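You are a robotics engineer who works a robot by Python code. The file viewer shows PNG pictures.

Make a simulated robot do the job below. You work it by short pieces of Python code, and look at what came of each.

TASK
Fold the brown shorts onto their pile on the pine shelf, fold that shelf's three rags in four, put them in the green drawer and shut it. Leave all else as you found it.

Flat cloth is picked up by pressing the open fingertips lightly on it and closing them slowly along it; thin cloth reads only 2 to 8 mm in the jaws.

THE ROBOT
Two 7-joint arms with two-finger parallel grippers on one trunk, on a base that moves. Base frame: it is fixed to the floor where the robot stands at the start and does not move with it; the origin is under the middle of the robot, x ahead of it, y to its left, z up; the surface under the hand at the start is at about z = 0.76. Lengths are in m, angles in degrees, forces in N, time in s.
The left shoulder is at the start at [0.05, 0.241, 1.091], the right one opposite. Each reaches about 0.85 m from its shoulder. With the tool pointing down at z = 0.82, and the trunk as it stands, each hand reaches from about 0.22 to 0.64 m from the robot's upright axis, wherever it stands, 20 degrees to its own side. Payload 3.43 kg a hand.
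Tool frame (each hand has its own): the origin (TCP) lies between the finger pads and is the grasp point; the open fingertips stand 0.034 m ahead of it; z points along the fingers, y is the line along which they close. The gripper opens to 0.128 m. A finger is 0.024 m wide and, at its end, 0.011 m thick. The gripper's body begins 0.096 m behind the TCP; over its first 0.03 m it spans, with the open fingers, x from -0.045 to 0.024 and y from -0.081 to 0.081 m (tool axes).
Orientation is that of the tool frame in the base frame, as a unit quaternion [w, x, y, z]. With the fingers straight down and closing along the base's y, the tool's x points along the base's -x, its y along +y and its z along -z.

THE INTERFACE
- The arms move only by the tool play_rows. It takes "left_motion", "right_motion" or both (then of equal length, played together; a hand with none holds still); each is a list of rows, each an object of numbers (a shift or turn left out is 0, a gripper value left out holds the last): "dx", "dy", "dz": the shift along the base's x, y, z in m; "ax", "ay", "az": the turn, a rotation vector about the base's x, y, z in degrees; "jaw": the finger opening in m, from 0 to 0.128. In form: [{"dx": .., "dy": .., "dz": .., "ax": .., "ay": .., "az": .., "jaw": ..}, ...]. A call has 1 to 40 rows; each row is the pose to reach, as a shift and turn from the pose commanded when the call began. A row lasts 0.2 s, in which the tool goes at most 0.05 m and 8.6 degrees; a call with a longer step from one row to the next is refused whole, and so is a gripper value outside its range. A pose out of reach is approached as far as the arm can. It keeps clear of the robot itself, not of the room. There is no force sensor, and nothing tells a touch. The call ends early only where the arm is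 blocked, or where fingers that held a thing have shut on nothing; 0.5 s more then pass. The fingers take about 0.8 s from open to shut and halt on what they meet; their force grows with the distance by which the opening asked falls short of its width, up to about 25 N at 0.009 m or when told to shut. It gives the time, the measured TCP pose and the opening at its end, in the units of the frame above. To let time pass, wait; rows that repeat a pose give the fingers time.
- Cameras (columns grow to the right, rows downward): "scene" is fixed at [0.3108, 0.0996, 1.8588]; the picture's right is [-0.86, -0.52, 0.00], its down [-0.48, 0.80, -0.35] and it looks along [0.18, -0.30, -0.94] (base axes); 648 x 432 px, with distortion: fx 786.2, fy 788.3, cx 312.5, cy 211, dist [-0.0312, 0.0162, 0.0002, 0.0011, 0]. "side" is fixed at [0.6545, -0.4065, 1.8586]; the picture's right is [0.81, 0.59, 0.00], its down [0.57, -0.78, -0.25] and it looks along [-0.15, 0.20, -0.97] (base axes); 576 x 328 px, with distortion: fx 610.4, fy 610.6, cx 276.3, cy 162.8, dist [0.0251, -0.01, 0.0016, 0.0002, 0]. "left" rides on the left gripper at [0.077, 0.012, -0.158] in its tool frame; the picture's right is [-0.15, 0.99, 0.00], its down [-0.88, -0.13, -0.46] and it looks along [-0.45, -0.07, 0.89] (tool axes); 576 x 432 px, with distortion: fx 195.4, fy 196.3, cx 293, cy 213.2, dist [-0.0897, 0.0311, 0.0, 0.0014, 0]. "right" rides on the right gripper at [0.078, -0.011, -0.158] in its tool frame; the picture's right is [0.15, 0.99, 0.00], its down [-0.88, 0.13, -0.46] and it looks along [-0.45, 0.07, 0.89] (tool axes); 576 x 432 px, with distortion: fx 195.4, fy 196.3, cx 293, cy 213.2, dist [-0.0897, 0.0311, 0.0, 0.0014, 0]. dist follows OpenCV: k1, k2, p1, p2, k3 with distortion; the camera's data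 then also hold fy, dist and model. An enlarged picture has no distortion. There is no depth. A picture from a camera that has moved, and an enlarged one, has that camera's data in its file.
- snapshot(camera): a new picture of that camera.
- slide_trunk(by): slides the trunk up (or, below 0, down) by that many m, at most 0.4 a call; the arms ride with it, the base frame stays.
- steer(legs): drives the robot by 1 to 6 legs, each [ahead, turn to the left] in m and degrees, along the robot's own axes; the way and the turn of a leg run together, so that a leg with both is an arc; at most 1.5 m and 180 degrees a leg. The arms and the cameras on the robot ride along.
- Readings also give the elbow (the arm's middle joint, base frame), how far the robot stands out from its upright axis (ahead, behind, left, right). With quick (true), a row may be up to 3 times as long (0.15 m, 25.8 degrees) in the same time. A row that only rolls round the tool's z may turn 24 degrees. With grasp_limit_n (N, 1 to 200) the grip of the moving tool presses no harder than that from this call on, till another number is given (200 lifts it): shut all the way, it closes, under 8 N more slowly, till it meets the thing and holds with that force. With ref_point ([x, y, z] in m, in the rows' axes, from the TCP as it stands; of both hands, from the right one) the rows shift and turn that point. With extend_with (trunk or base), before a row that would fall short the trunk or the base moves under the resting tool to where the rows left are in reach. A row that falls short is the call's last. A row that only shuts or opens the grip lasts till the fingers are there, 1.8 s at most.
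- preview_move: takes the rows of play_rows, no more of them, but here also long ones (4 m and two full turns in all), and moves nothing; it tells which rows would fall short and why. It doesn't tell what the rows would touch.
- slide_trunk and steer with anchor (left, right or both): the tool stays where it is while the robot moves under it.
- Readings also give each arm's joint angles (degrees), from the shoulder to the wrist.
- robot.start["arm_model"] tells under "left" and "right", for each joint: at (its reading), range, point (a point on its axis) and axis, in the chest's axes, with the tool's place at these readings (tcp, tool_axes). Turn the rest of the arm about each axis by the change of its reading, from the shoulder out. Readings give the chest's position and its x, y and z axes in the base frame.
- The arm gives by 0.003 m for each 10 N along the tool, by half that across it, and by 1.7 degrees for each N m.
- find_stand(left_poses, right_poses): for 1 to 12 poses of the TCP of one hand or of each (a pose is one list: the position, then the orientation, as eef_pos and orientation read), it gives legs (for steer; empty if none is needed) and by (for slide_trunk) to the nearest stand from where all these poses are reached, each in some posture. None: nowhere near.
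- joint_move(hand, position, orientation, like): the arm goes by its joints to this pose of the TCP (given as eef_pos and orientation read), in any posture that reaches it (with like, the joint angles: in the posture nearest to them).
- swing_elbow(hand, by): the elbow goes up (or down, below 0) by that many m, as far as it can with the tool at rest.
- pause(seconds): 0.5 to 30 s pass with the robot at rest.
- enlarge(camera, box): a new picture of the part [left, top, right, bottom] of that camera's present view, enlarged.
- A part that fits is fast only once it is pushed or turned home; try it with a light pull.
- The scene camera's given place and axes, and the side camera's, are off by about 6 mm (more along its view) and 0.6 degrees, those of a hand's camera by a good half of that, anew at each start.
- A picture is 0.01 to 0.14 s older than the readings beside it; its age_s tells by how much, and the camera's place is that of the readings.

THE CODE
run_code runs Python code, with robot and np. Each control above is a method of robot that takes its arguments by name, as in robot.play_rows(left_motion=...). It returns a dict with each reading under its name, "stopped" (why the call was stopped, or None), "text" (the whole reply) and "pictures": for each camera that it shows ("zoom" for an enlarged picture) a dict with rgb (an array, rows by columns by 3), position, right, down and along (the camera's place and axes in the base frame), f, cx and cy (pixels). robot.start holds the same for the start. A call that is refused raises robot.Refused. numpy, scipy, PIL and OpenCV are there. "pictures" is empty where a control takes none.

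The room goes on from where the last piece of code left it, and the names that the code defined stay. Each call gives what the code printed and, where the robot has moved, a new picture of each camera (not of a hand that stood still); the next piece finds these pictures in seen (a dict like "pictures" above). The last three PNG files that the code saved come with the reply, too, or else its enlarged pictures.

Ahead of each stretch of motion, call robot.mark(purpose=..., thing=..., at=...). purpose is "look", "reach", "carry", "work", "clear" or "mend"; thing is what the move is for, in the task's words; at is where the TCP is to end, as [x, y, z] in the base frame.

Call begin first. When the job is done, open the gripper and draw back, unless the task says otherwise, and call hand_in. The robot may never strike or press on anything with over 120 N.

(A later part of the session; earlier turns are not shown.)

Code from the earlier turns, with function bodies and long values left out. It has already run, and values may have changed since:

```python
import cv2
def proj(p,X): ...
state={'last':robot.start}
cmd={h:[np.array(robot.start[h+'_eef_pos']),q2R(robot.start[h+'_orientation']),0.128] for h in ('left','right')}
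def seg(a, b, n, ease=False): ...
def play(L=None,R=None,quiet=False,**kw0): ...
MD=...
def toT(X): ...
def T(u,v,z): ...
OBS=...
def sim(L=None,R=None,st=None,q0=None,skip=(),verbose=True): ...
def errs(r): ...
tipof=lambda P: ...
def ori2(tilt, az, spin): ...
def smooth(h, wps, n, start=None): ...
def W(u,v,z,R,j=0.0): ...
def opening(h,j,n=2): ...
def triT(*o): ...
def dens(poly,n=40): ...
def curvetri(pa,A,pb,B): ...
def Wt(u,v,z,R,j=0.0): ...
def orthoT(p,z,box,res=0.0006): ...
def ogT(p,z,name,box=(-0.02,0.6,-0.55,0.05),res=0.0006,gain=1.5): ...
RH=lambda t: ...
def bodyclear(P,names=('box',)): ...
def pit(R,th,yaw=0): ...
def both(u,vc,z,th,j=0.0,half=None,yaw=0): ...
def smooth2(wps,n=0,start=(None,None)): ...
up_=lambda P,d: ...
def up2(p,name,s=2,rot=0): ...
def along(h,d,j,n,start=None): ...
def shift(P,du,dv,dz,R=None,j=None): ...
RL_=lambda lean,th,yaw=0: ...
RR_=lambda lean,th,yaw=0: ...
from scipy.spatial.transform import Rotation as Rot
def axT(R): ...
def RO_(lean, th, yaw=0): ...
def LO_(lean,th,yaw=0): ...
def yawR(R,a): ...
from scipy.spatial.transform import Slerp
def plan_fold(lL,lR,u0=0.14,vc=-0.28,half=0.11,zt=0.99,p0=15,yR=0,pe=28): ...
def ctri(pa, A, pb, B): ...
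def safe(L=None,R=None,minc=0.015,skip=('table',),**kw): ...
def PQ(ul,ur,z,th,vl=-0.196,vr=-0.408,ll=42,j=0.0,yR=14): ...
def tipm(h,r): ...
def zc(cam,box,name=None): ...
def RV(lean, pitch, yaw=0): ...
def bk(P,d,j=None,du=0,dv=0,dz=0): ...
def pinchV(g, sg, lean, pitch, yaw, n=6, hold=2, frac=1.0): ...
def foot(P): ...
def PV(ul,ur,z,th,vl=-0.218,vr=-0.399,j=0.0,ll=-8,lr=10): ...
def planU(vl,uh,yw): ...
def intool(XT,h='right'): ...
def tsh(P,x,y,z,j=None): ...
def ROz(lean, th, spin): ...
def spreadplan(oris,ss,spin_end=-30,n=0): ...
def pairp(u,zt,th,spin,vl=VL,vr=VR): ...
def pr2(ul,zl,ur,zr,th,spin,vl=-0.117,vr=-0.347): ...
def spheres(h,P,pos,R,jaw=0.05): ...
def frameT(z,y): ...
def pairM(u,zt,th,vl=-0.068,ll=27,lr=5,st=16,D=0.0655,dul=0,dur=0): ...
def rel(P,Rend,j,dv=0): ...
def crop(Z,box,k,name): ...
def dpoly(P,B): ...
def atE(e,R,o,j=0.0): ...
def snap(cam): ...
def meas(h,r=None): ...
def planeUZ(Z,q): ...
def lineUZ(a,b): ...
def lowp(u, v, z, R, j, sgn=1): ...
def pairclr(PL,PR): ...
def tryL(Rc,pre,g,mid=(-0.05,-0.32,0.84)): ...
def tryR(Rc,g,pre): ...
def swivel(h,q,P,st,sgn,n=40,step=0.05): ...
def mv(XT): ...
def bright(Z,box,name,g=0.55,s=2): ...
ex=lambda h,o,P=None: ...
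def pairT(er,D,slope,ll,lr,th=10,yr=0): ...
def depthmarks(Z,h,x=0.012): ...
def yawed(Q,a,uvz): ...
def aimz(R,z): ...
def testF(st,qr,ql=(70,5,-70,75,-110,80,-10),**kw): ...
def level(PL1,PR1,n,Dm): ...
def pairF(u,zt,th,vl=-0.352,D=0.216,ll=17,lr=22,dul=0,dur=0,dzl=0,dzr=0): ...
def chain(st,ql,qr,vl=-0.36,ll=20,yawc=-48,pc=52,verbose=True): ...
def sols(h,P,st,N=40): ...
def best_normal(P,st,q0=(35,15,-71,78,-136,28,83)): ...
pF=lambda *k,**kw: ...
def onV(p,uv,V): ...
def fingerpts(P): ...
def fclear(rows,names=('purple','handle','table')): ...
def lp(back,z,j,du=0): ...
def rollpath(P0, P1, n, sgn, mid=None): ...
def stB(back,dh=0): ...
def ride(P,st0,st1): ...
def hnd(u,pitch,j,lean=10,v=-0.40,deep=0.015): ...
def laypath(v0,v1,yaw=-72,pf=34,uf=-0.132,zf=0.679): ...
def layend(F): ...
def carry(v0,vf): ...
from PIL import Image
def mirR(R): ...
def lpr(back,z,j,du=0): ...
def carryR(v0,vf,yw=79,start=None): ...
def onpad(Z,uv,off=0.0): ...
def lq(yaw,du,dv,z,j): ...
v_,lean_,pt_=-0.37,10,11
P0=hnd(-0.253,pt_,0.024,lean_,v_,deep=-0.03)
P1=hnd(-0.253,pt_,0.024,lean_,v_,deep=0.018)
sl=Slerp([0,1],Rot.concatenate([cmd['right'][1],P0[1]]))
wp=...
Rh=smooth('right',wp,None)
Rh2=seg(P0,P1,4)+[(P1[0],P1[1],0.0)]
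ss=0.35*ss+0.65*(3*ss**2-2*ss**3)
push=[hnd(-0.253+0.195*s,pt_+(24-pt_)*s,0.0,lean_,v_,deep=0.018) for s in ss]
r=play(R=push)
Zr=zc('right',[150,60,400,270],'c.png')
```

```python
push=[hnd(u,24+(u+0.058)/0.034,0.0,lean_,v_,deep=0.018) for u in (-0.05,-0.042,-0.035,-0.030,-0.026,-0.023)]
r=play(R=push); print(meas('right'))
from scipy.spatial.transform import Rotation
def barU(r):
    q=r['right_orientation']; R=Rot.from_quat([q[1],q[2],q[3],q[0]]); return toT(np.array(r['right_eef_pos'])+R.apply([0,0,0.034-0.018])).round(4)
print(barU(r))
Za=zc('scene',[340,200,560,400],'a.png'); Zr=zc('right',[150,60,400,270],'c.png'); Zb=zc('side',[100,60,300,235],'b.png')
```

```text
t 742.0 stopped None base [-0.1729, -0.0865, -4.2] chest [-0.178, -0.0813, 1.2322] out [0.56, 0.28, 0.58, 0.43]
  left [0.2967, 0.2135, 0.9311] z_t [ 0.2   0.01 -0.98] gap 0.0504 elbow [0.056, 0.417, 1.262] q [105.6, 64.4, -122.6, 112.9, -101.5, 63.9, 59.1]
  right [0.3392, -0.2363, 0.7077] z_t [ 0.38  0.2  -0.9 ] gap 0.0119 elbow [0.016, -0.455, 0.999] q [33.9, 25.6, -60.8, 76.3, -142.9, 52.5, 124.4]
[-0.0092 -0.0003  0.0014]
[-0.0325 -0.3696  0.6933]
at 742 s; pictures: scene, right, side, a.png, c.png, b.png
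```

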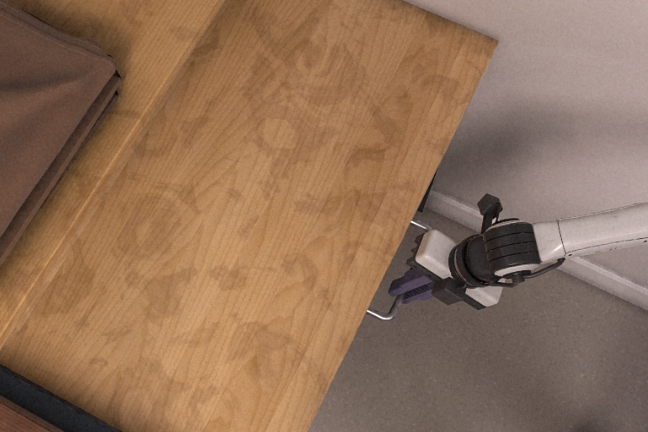

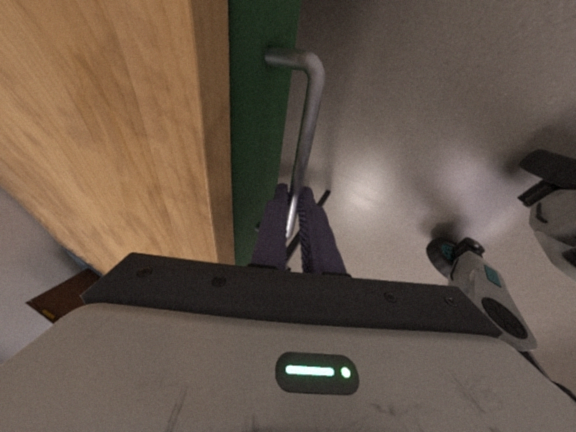

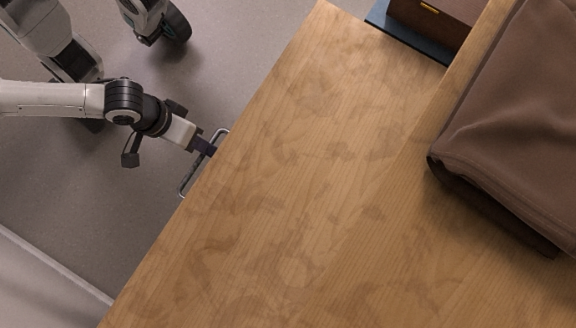

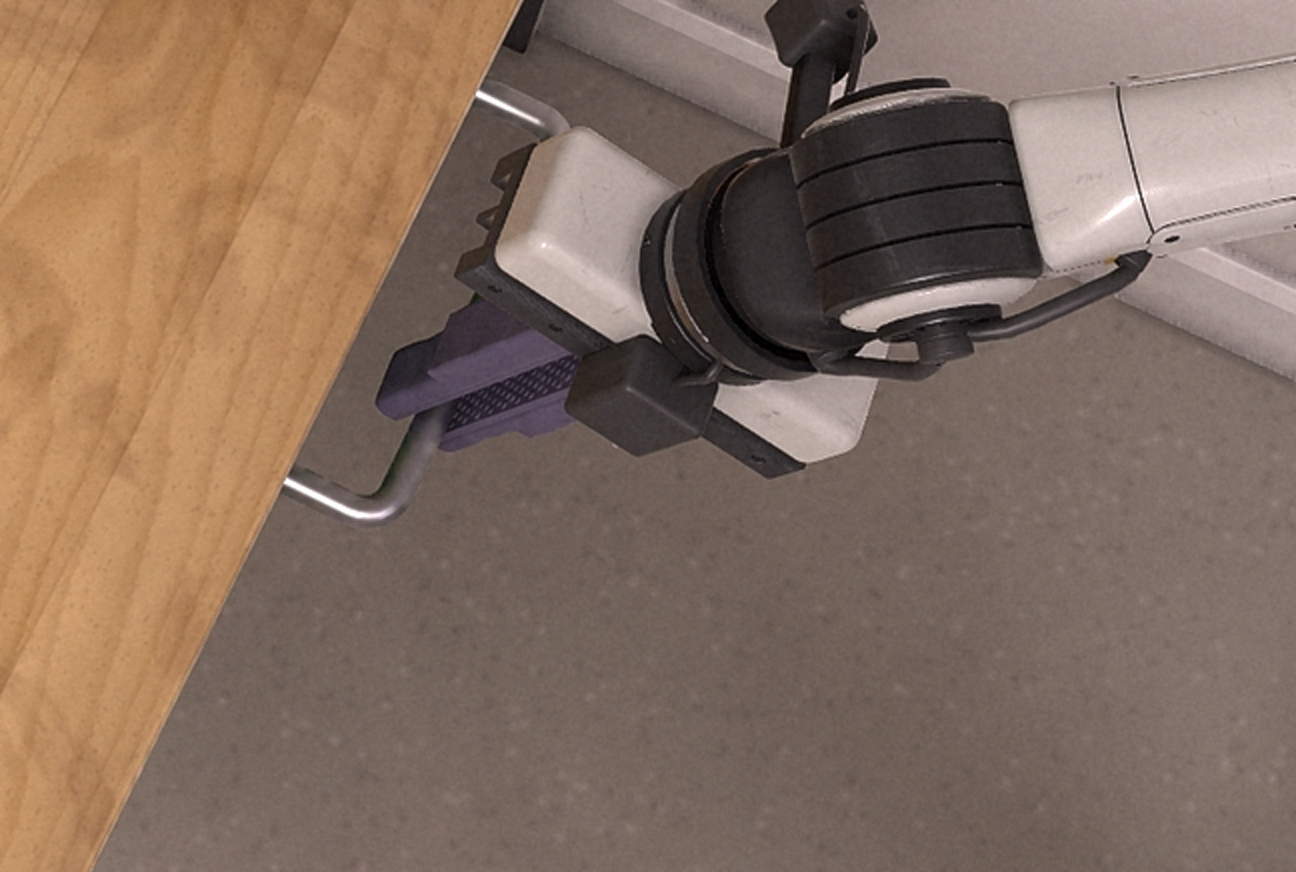

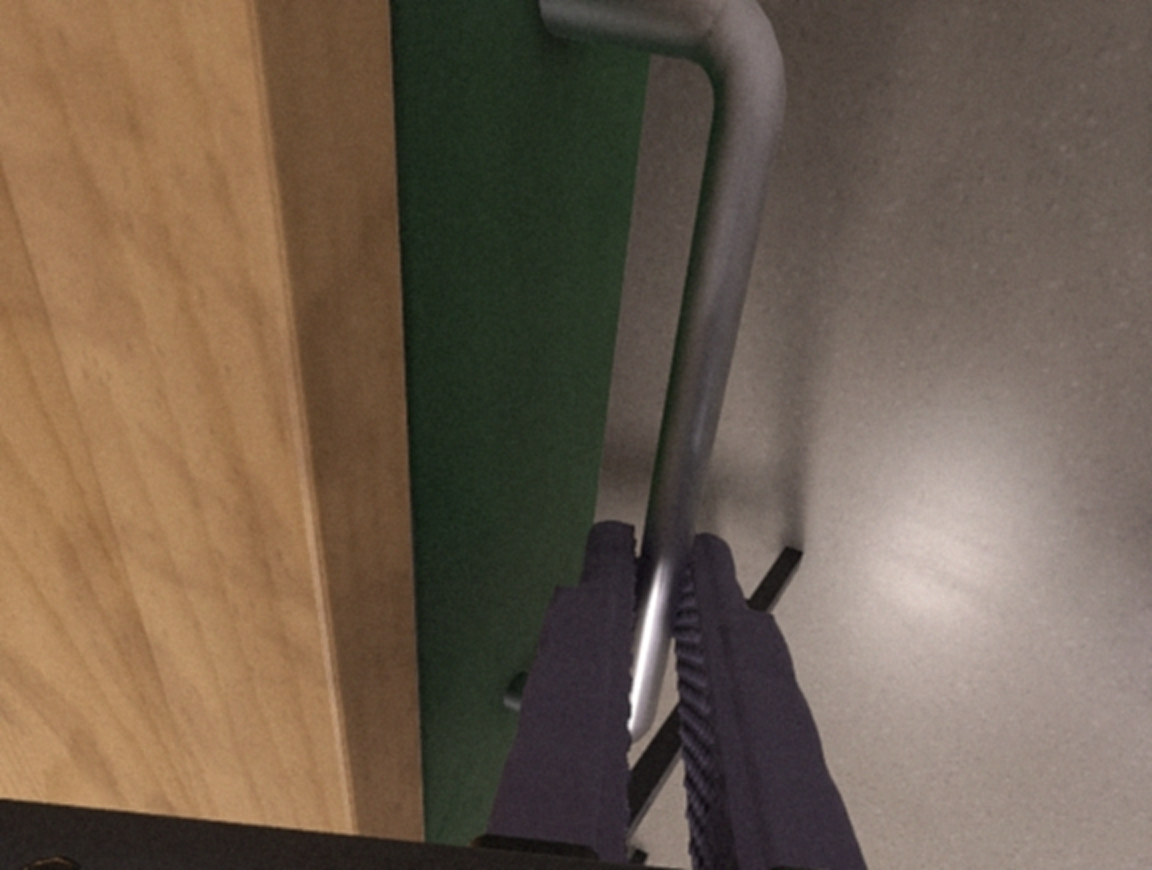

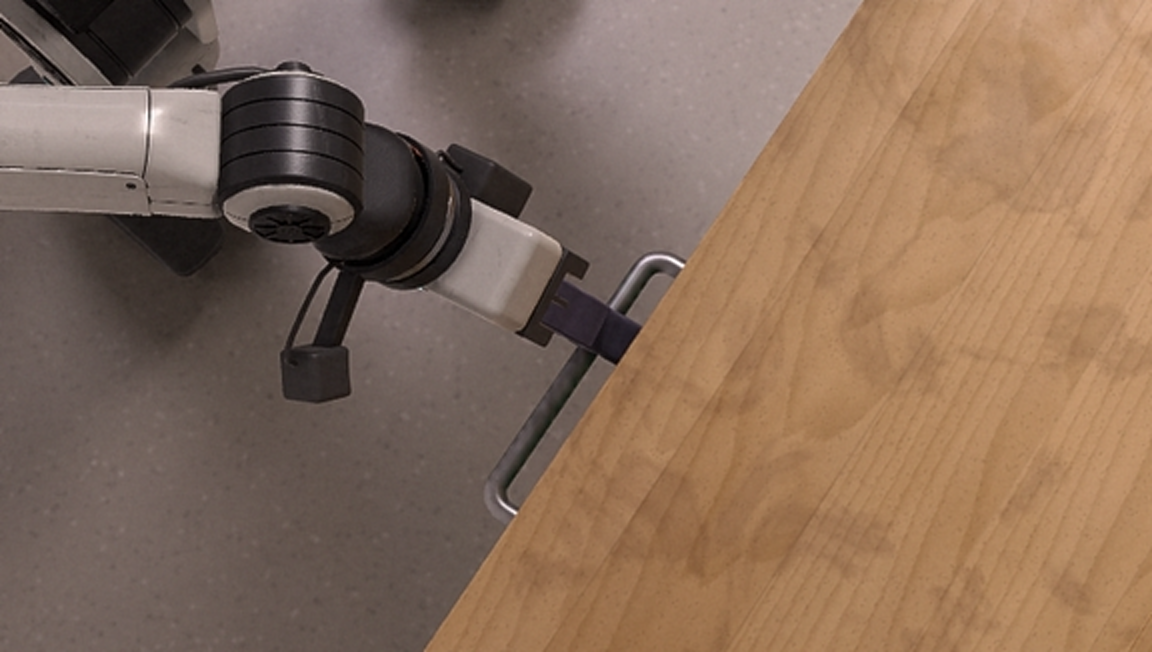

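```python
P2=hnd(-0.033,25,0.0,lean_,v_,deep=0.018)
Rr_=[hnd(-0.028,25,0.0,lean_,v_,deep=0.018),hnd(-0.0335,25,0.016,lean_,v_,deep=0.018),hnd(-0.034,25,0.024,lean_,v_,deep=0.018),hnd(-0.034,25,0.024,lean_,v_,deep=0.012),hnd(-0.034,25,0.024,lean_,v_,deep=-0.005),hnd(-0.034,25,0.024,lean_,v_,deep=-0.03)]
Rr_+=smooth('right',[hnd(-0.036,24,0.035,lean_,v_,deep=-0.07),W(-0.12,-0.385,0.83,RO_(10,18),0.06)],4,start=Rr_[-1])
for k in ('dfront','dhandle','dleft','dright','dfloor','red','purple','white'): OBS.pop(k,None)
safe(R=Rr_,skip=(),minc=0.005)
print(fclear(Rr_,('table',)))
robot.mark(purpose='clear',thing='green drawer',at=[float(x) for x in Rr_[-1][0]])
r=play(R=Rr_)
s0=robot.start['pictures']; 
def pairimg(cam,box,name,s=5):
    a=s0[cam]['rgb'][box[1]:box[3],box[0]:box[2]]; b=snap(cam)['rgb'][box[1]:box[3],box[0]:box[2]]
    Image.fromarray(cv2.resize(np.hstack([a,b]),None,fx=s,fy=s,interpolation=cv2.INTER_CUBIC)).save(name)
pairimg('scene',[340,200,460,340],'a.png'); pairimg('side',[150,105,260,215],'b.png'); pairimg('side',[0,0,576,328],'c.png',1.3)
```

```text
{'r.table': (0.032, 2)} n 10
  q {'left': array([ 106.,   64., -123.,  113., -102.,   64.,   59.]), 'right': array([  36.,   43.,  -54.,  115., -133.,   80.,  137.])}
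{'table': (0.0191, 2)}
t 744.9 stopped None base [-0.1727, -0.0865, -4.2] chest [-0.1761, -0.0813, 1.232] out [0.52, 0.28, 0.58, 0.51]
  left [0.2976, 0.2136, 0.9301] z_t [ 0.2   0.01 -0.98] gap 0.0504 elbow [0.056, 0.417, 1.262] q [105.7, 64.4, -122.6, 113.0, -101.5, 63.9, 59.1]
  right [0.2488, -0.261, 0.8647] z_t [ 0.29  0.19 -0.94] gap 0.0598 elbow [-0.011, -0.536, 1.046] q [35.4, 43.4, -53.6, 116.6, -132.8, 80.4, 137.5]
at 745 s; pictures: scene, right, side, a.png, b.png, c.png
```

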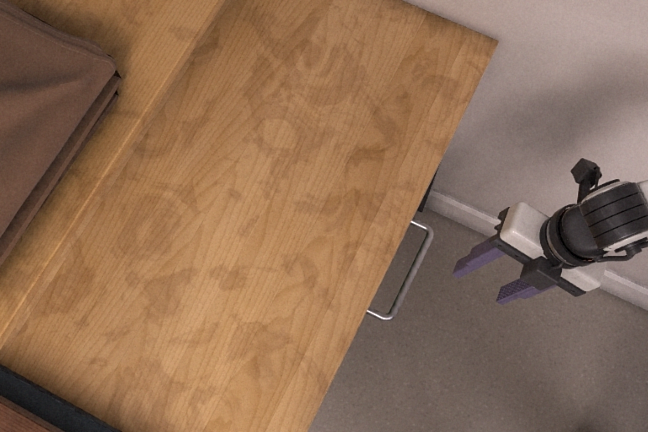

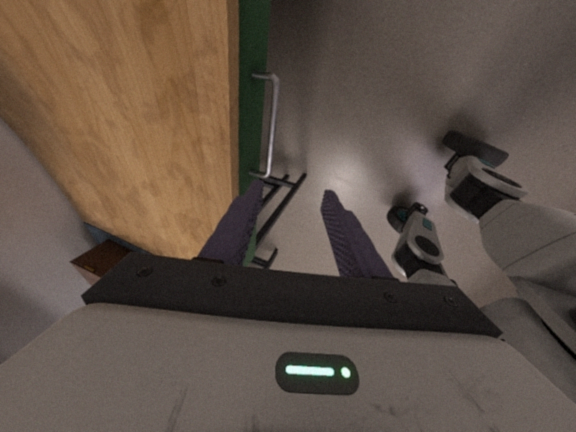

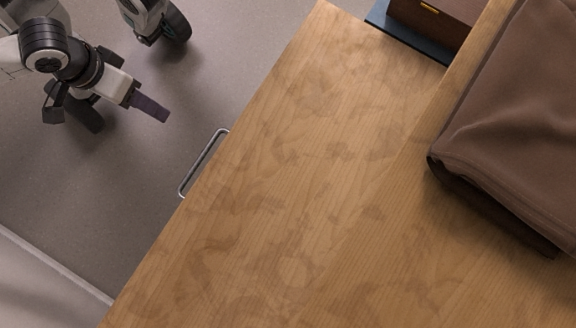

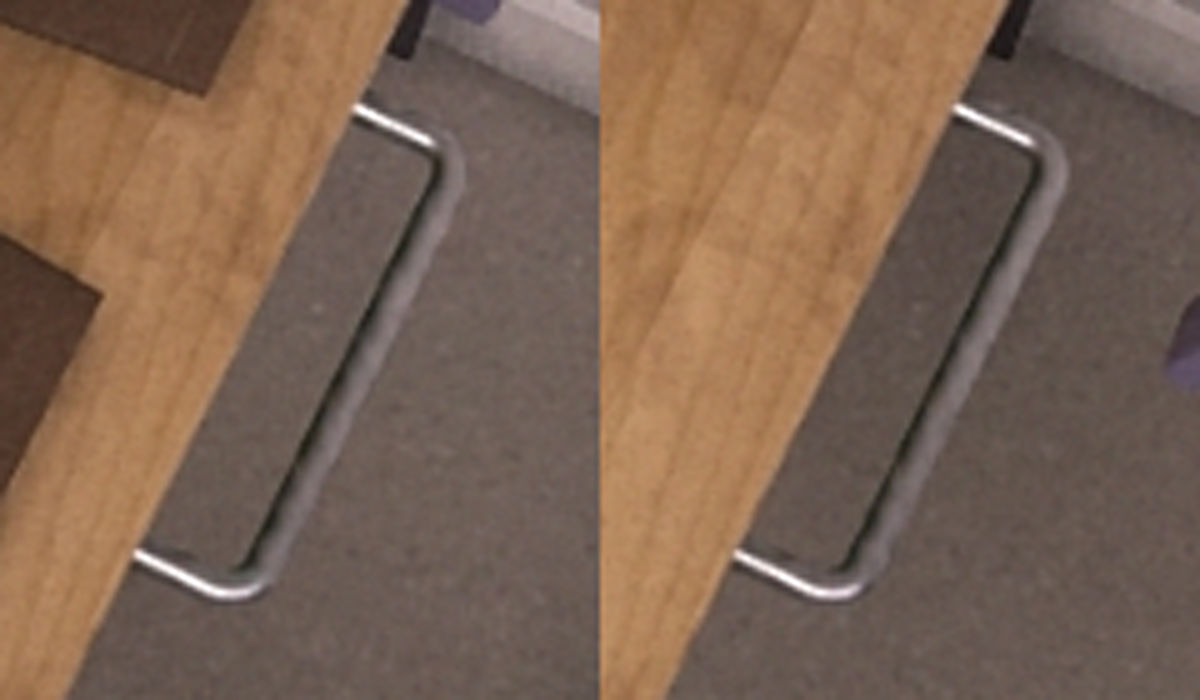

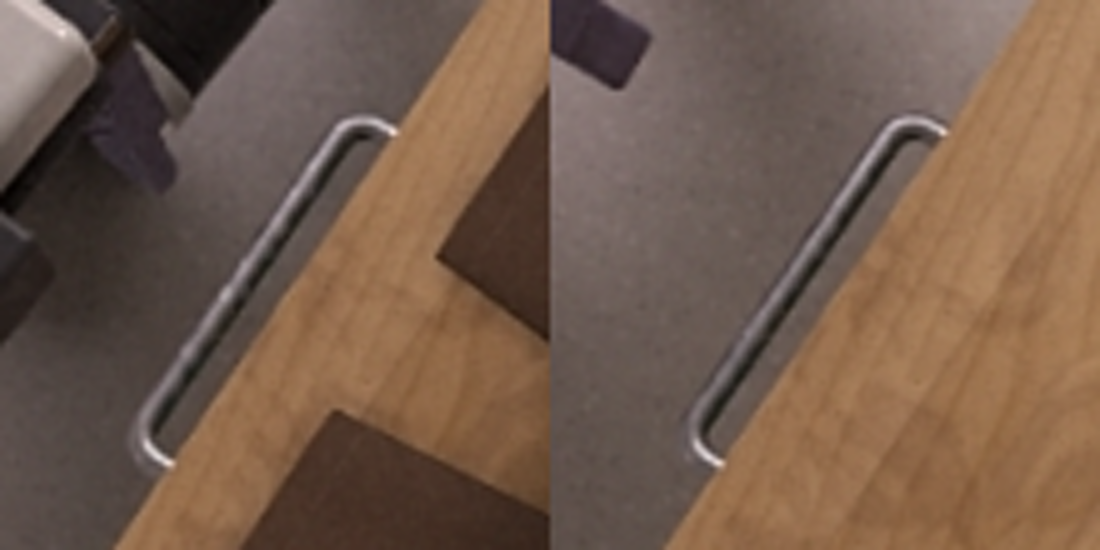

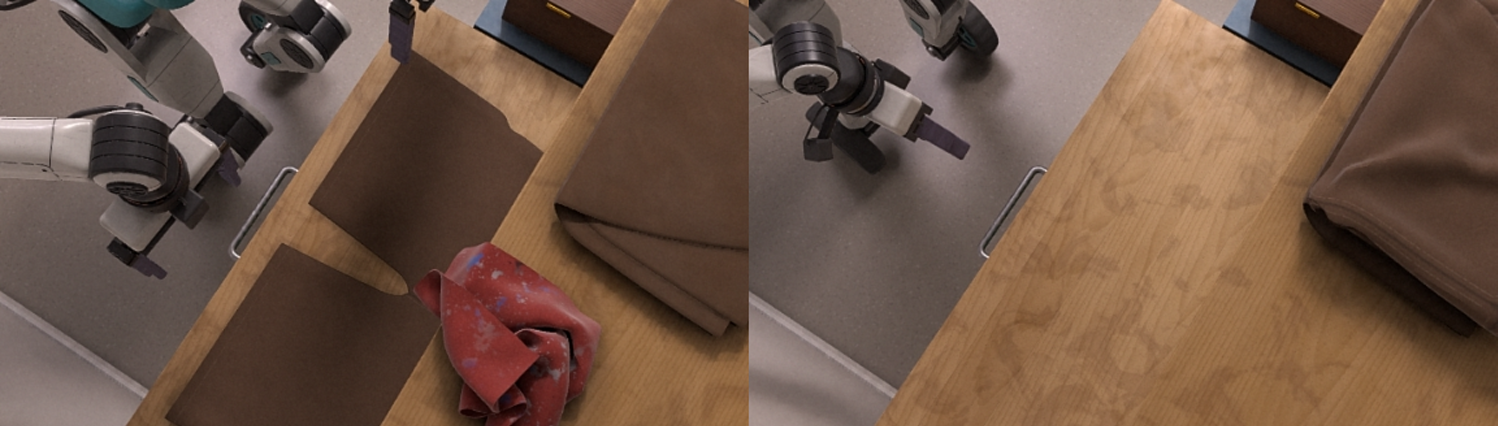

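```python
Za=zc('scene',[0,0,220,300],'a.png'); Zb=zc('side',[390,0,576,290],'b.png')
pairimg('scene',[0,0,648,432],'c.png',1.1)
```

```text
at 745 s; pictures: a.png, b.png, c.png
```

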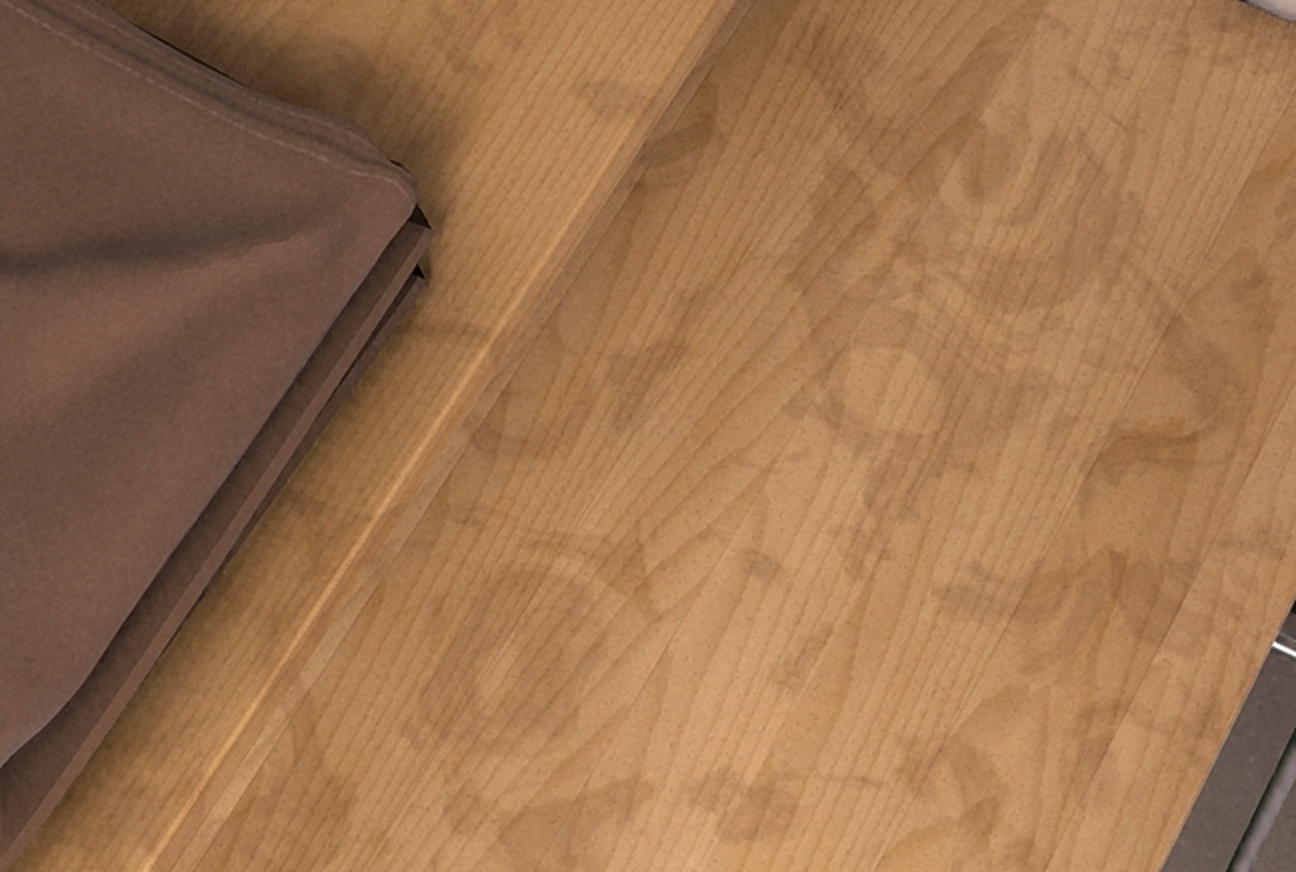

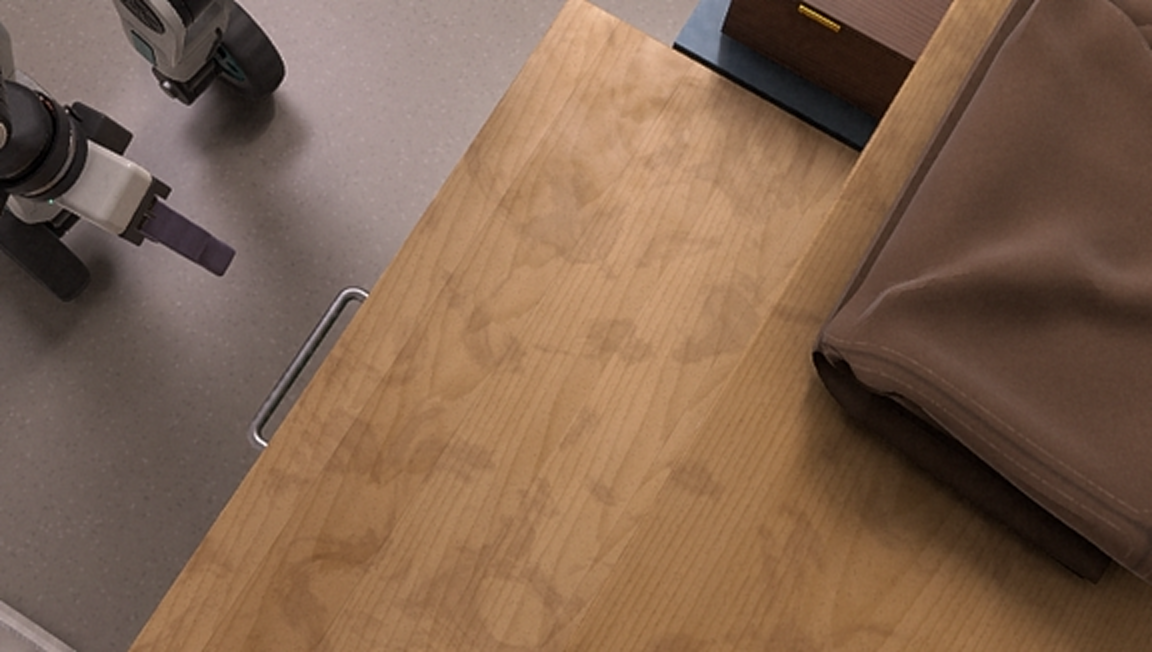

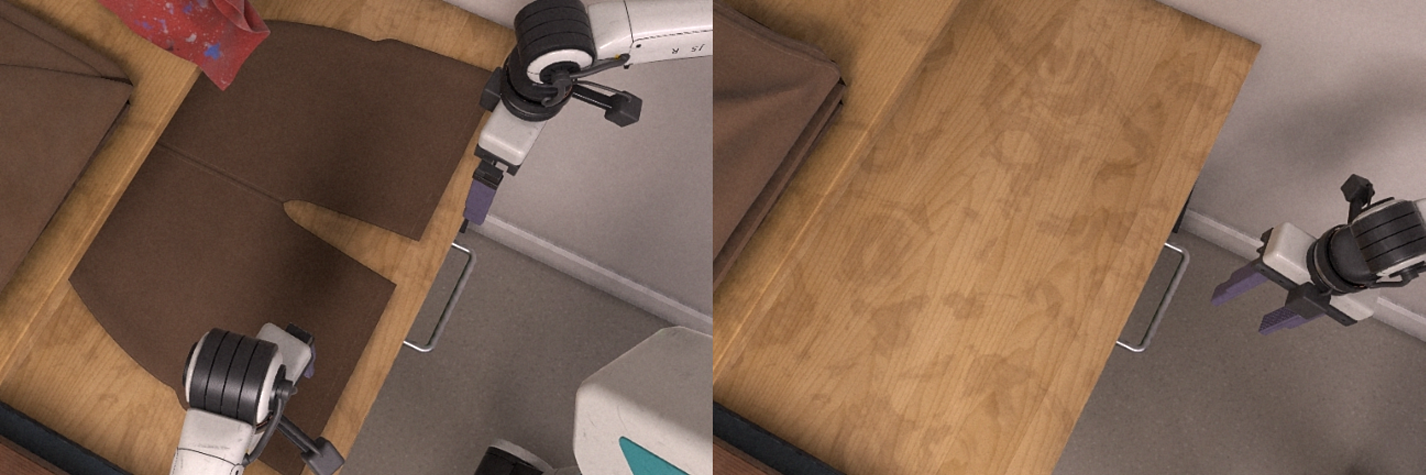

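Request:
hand_in()

```text
Handed in.
```

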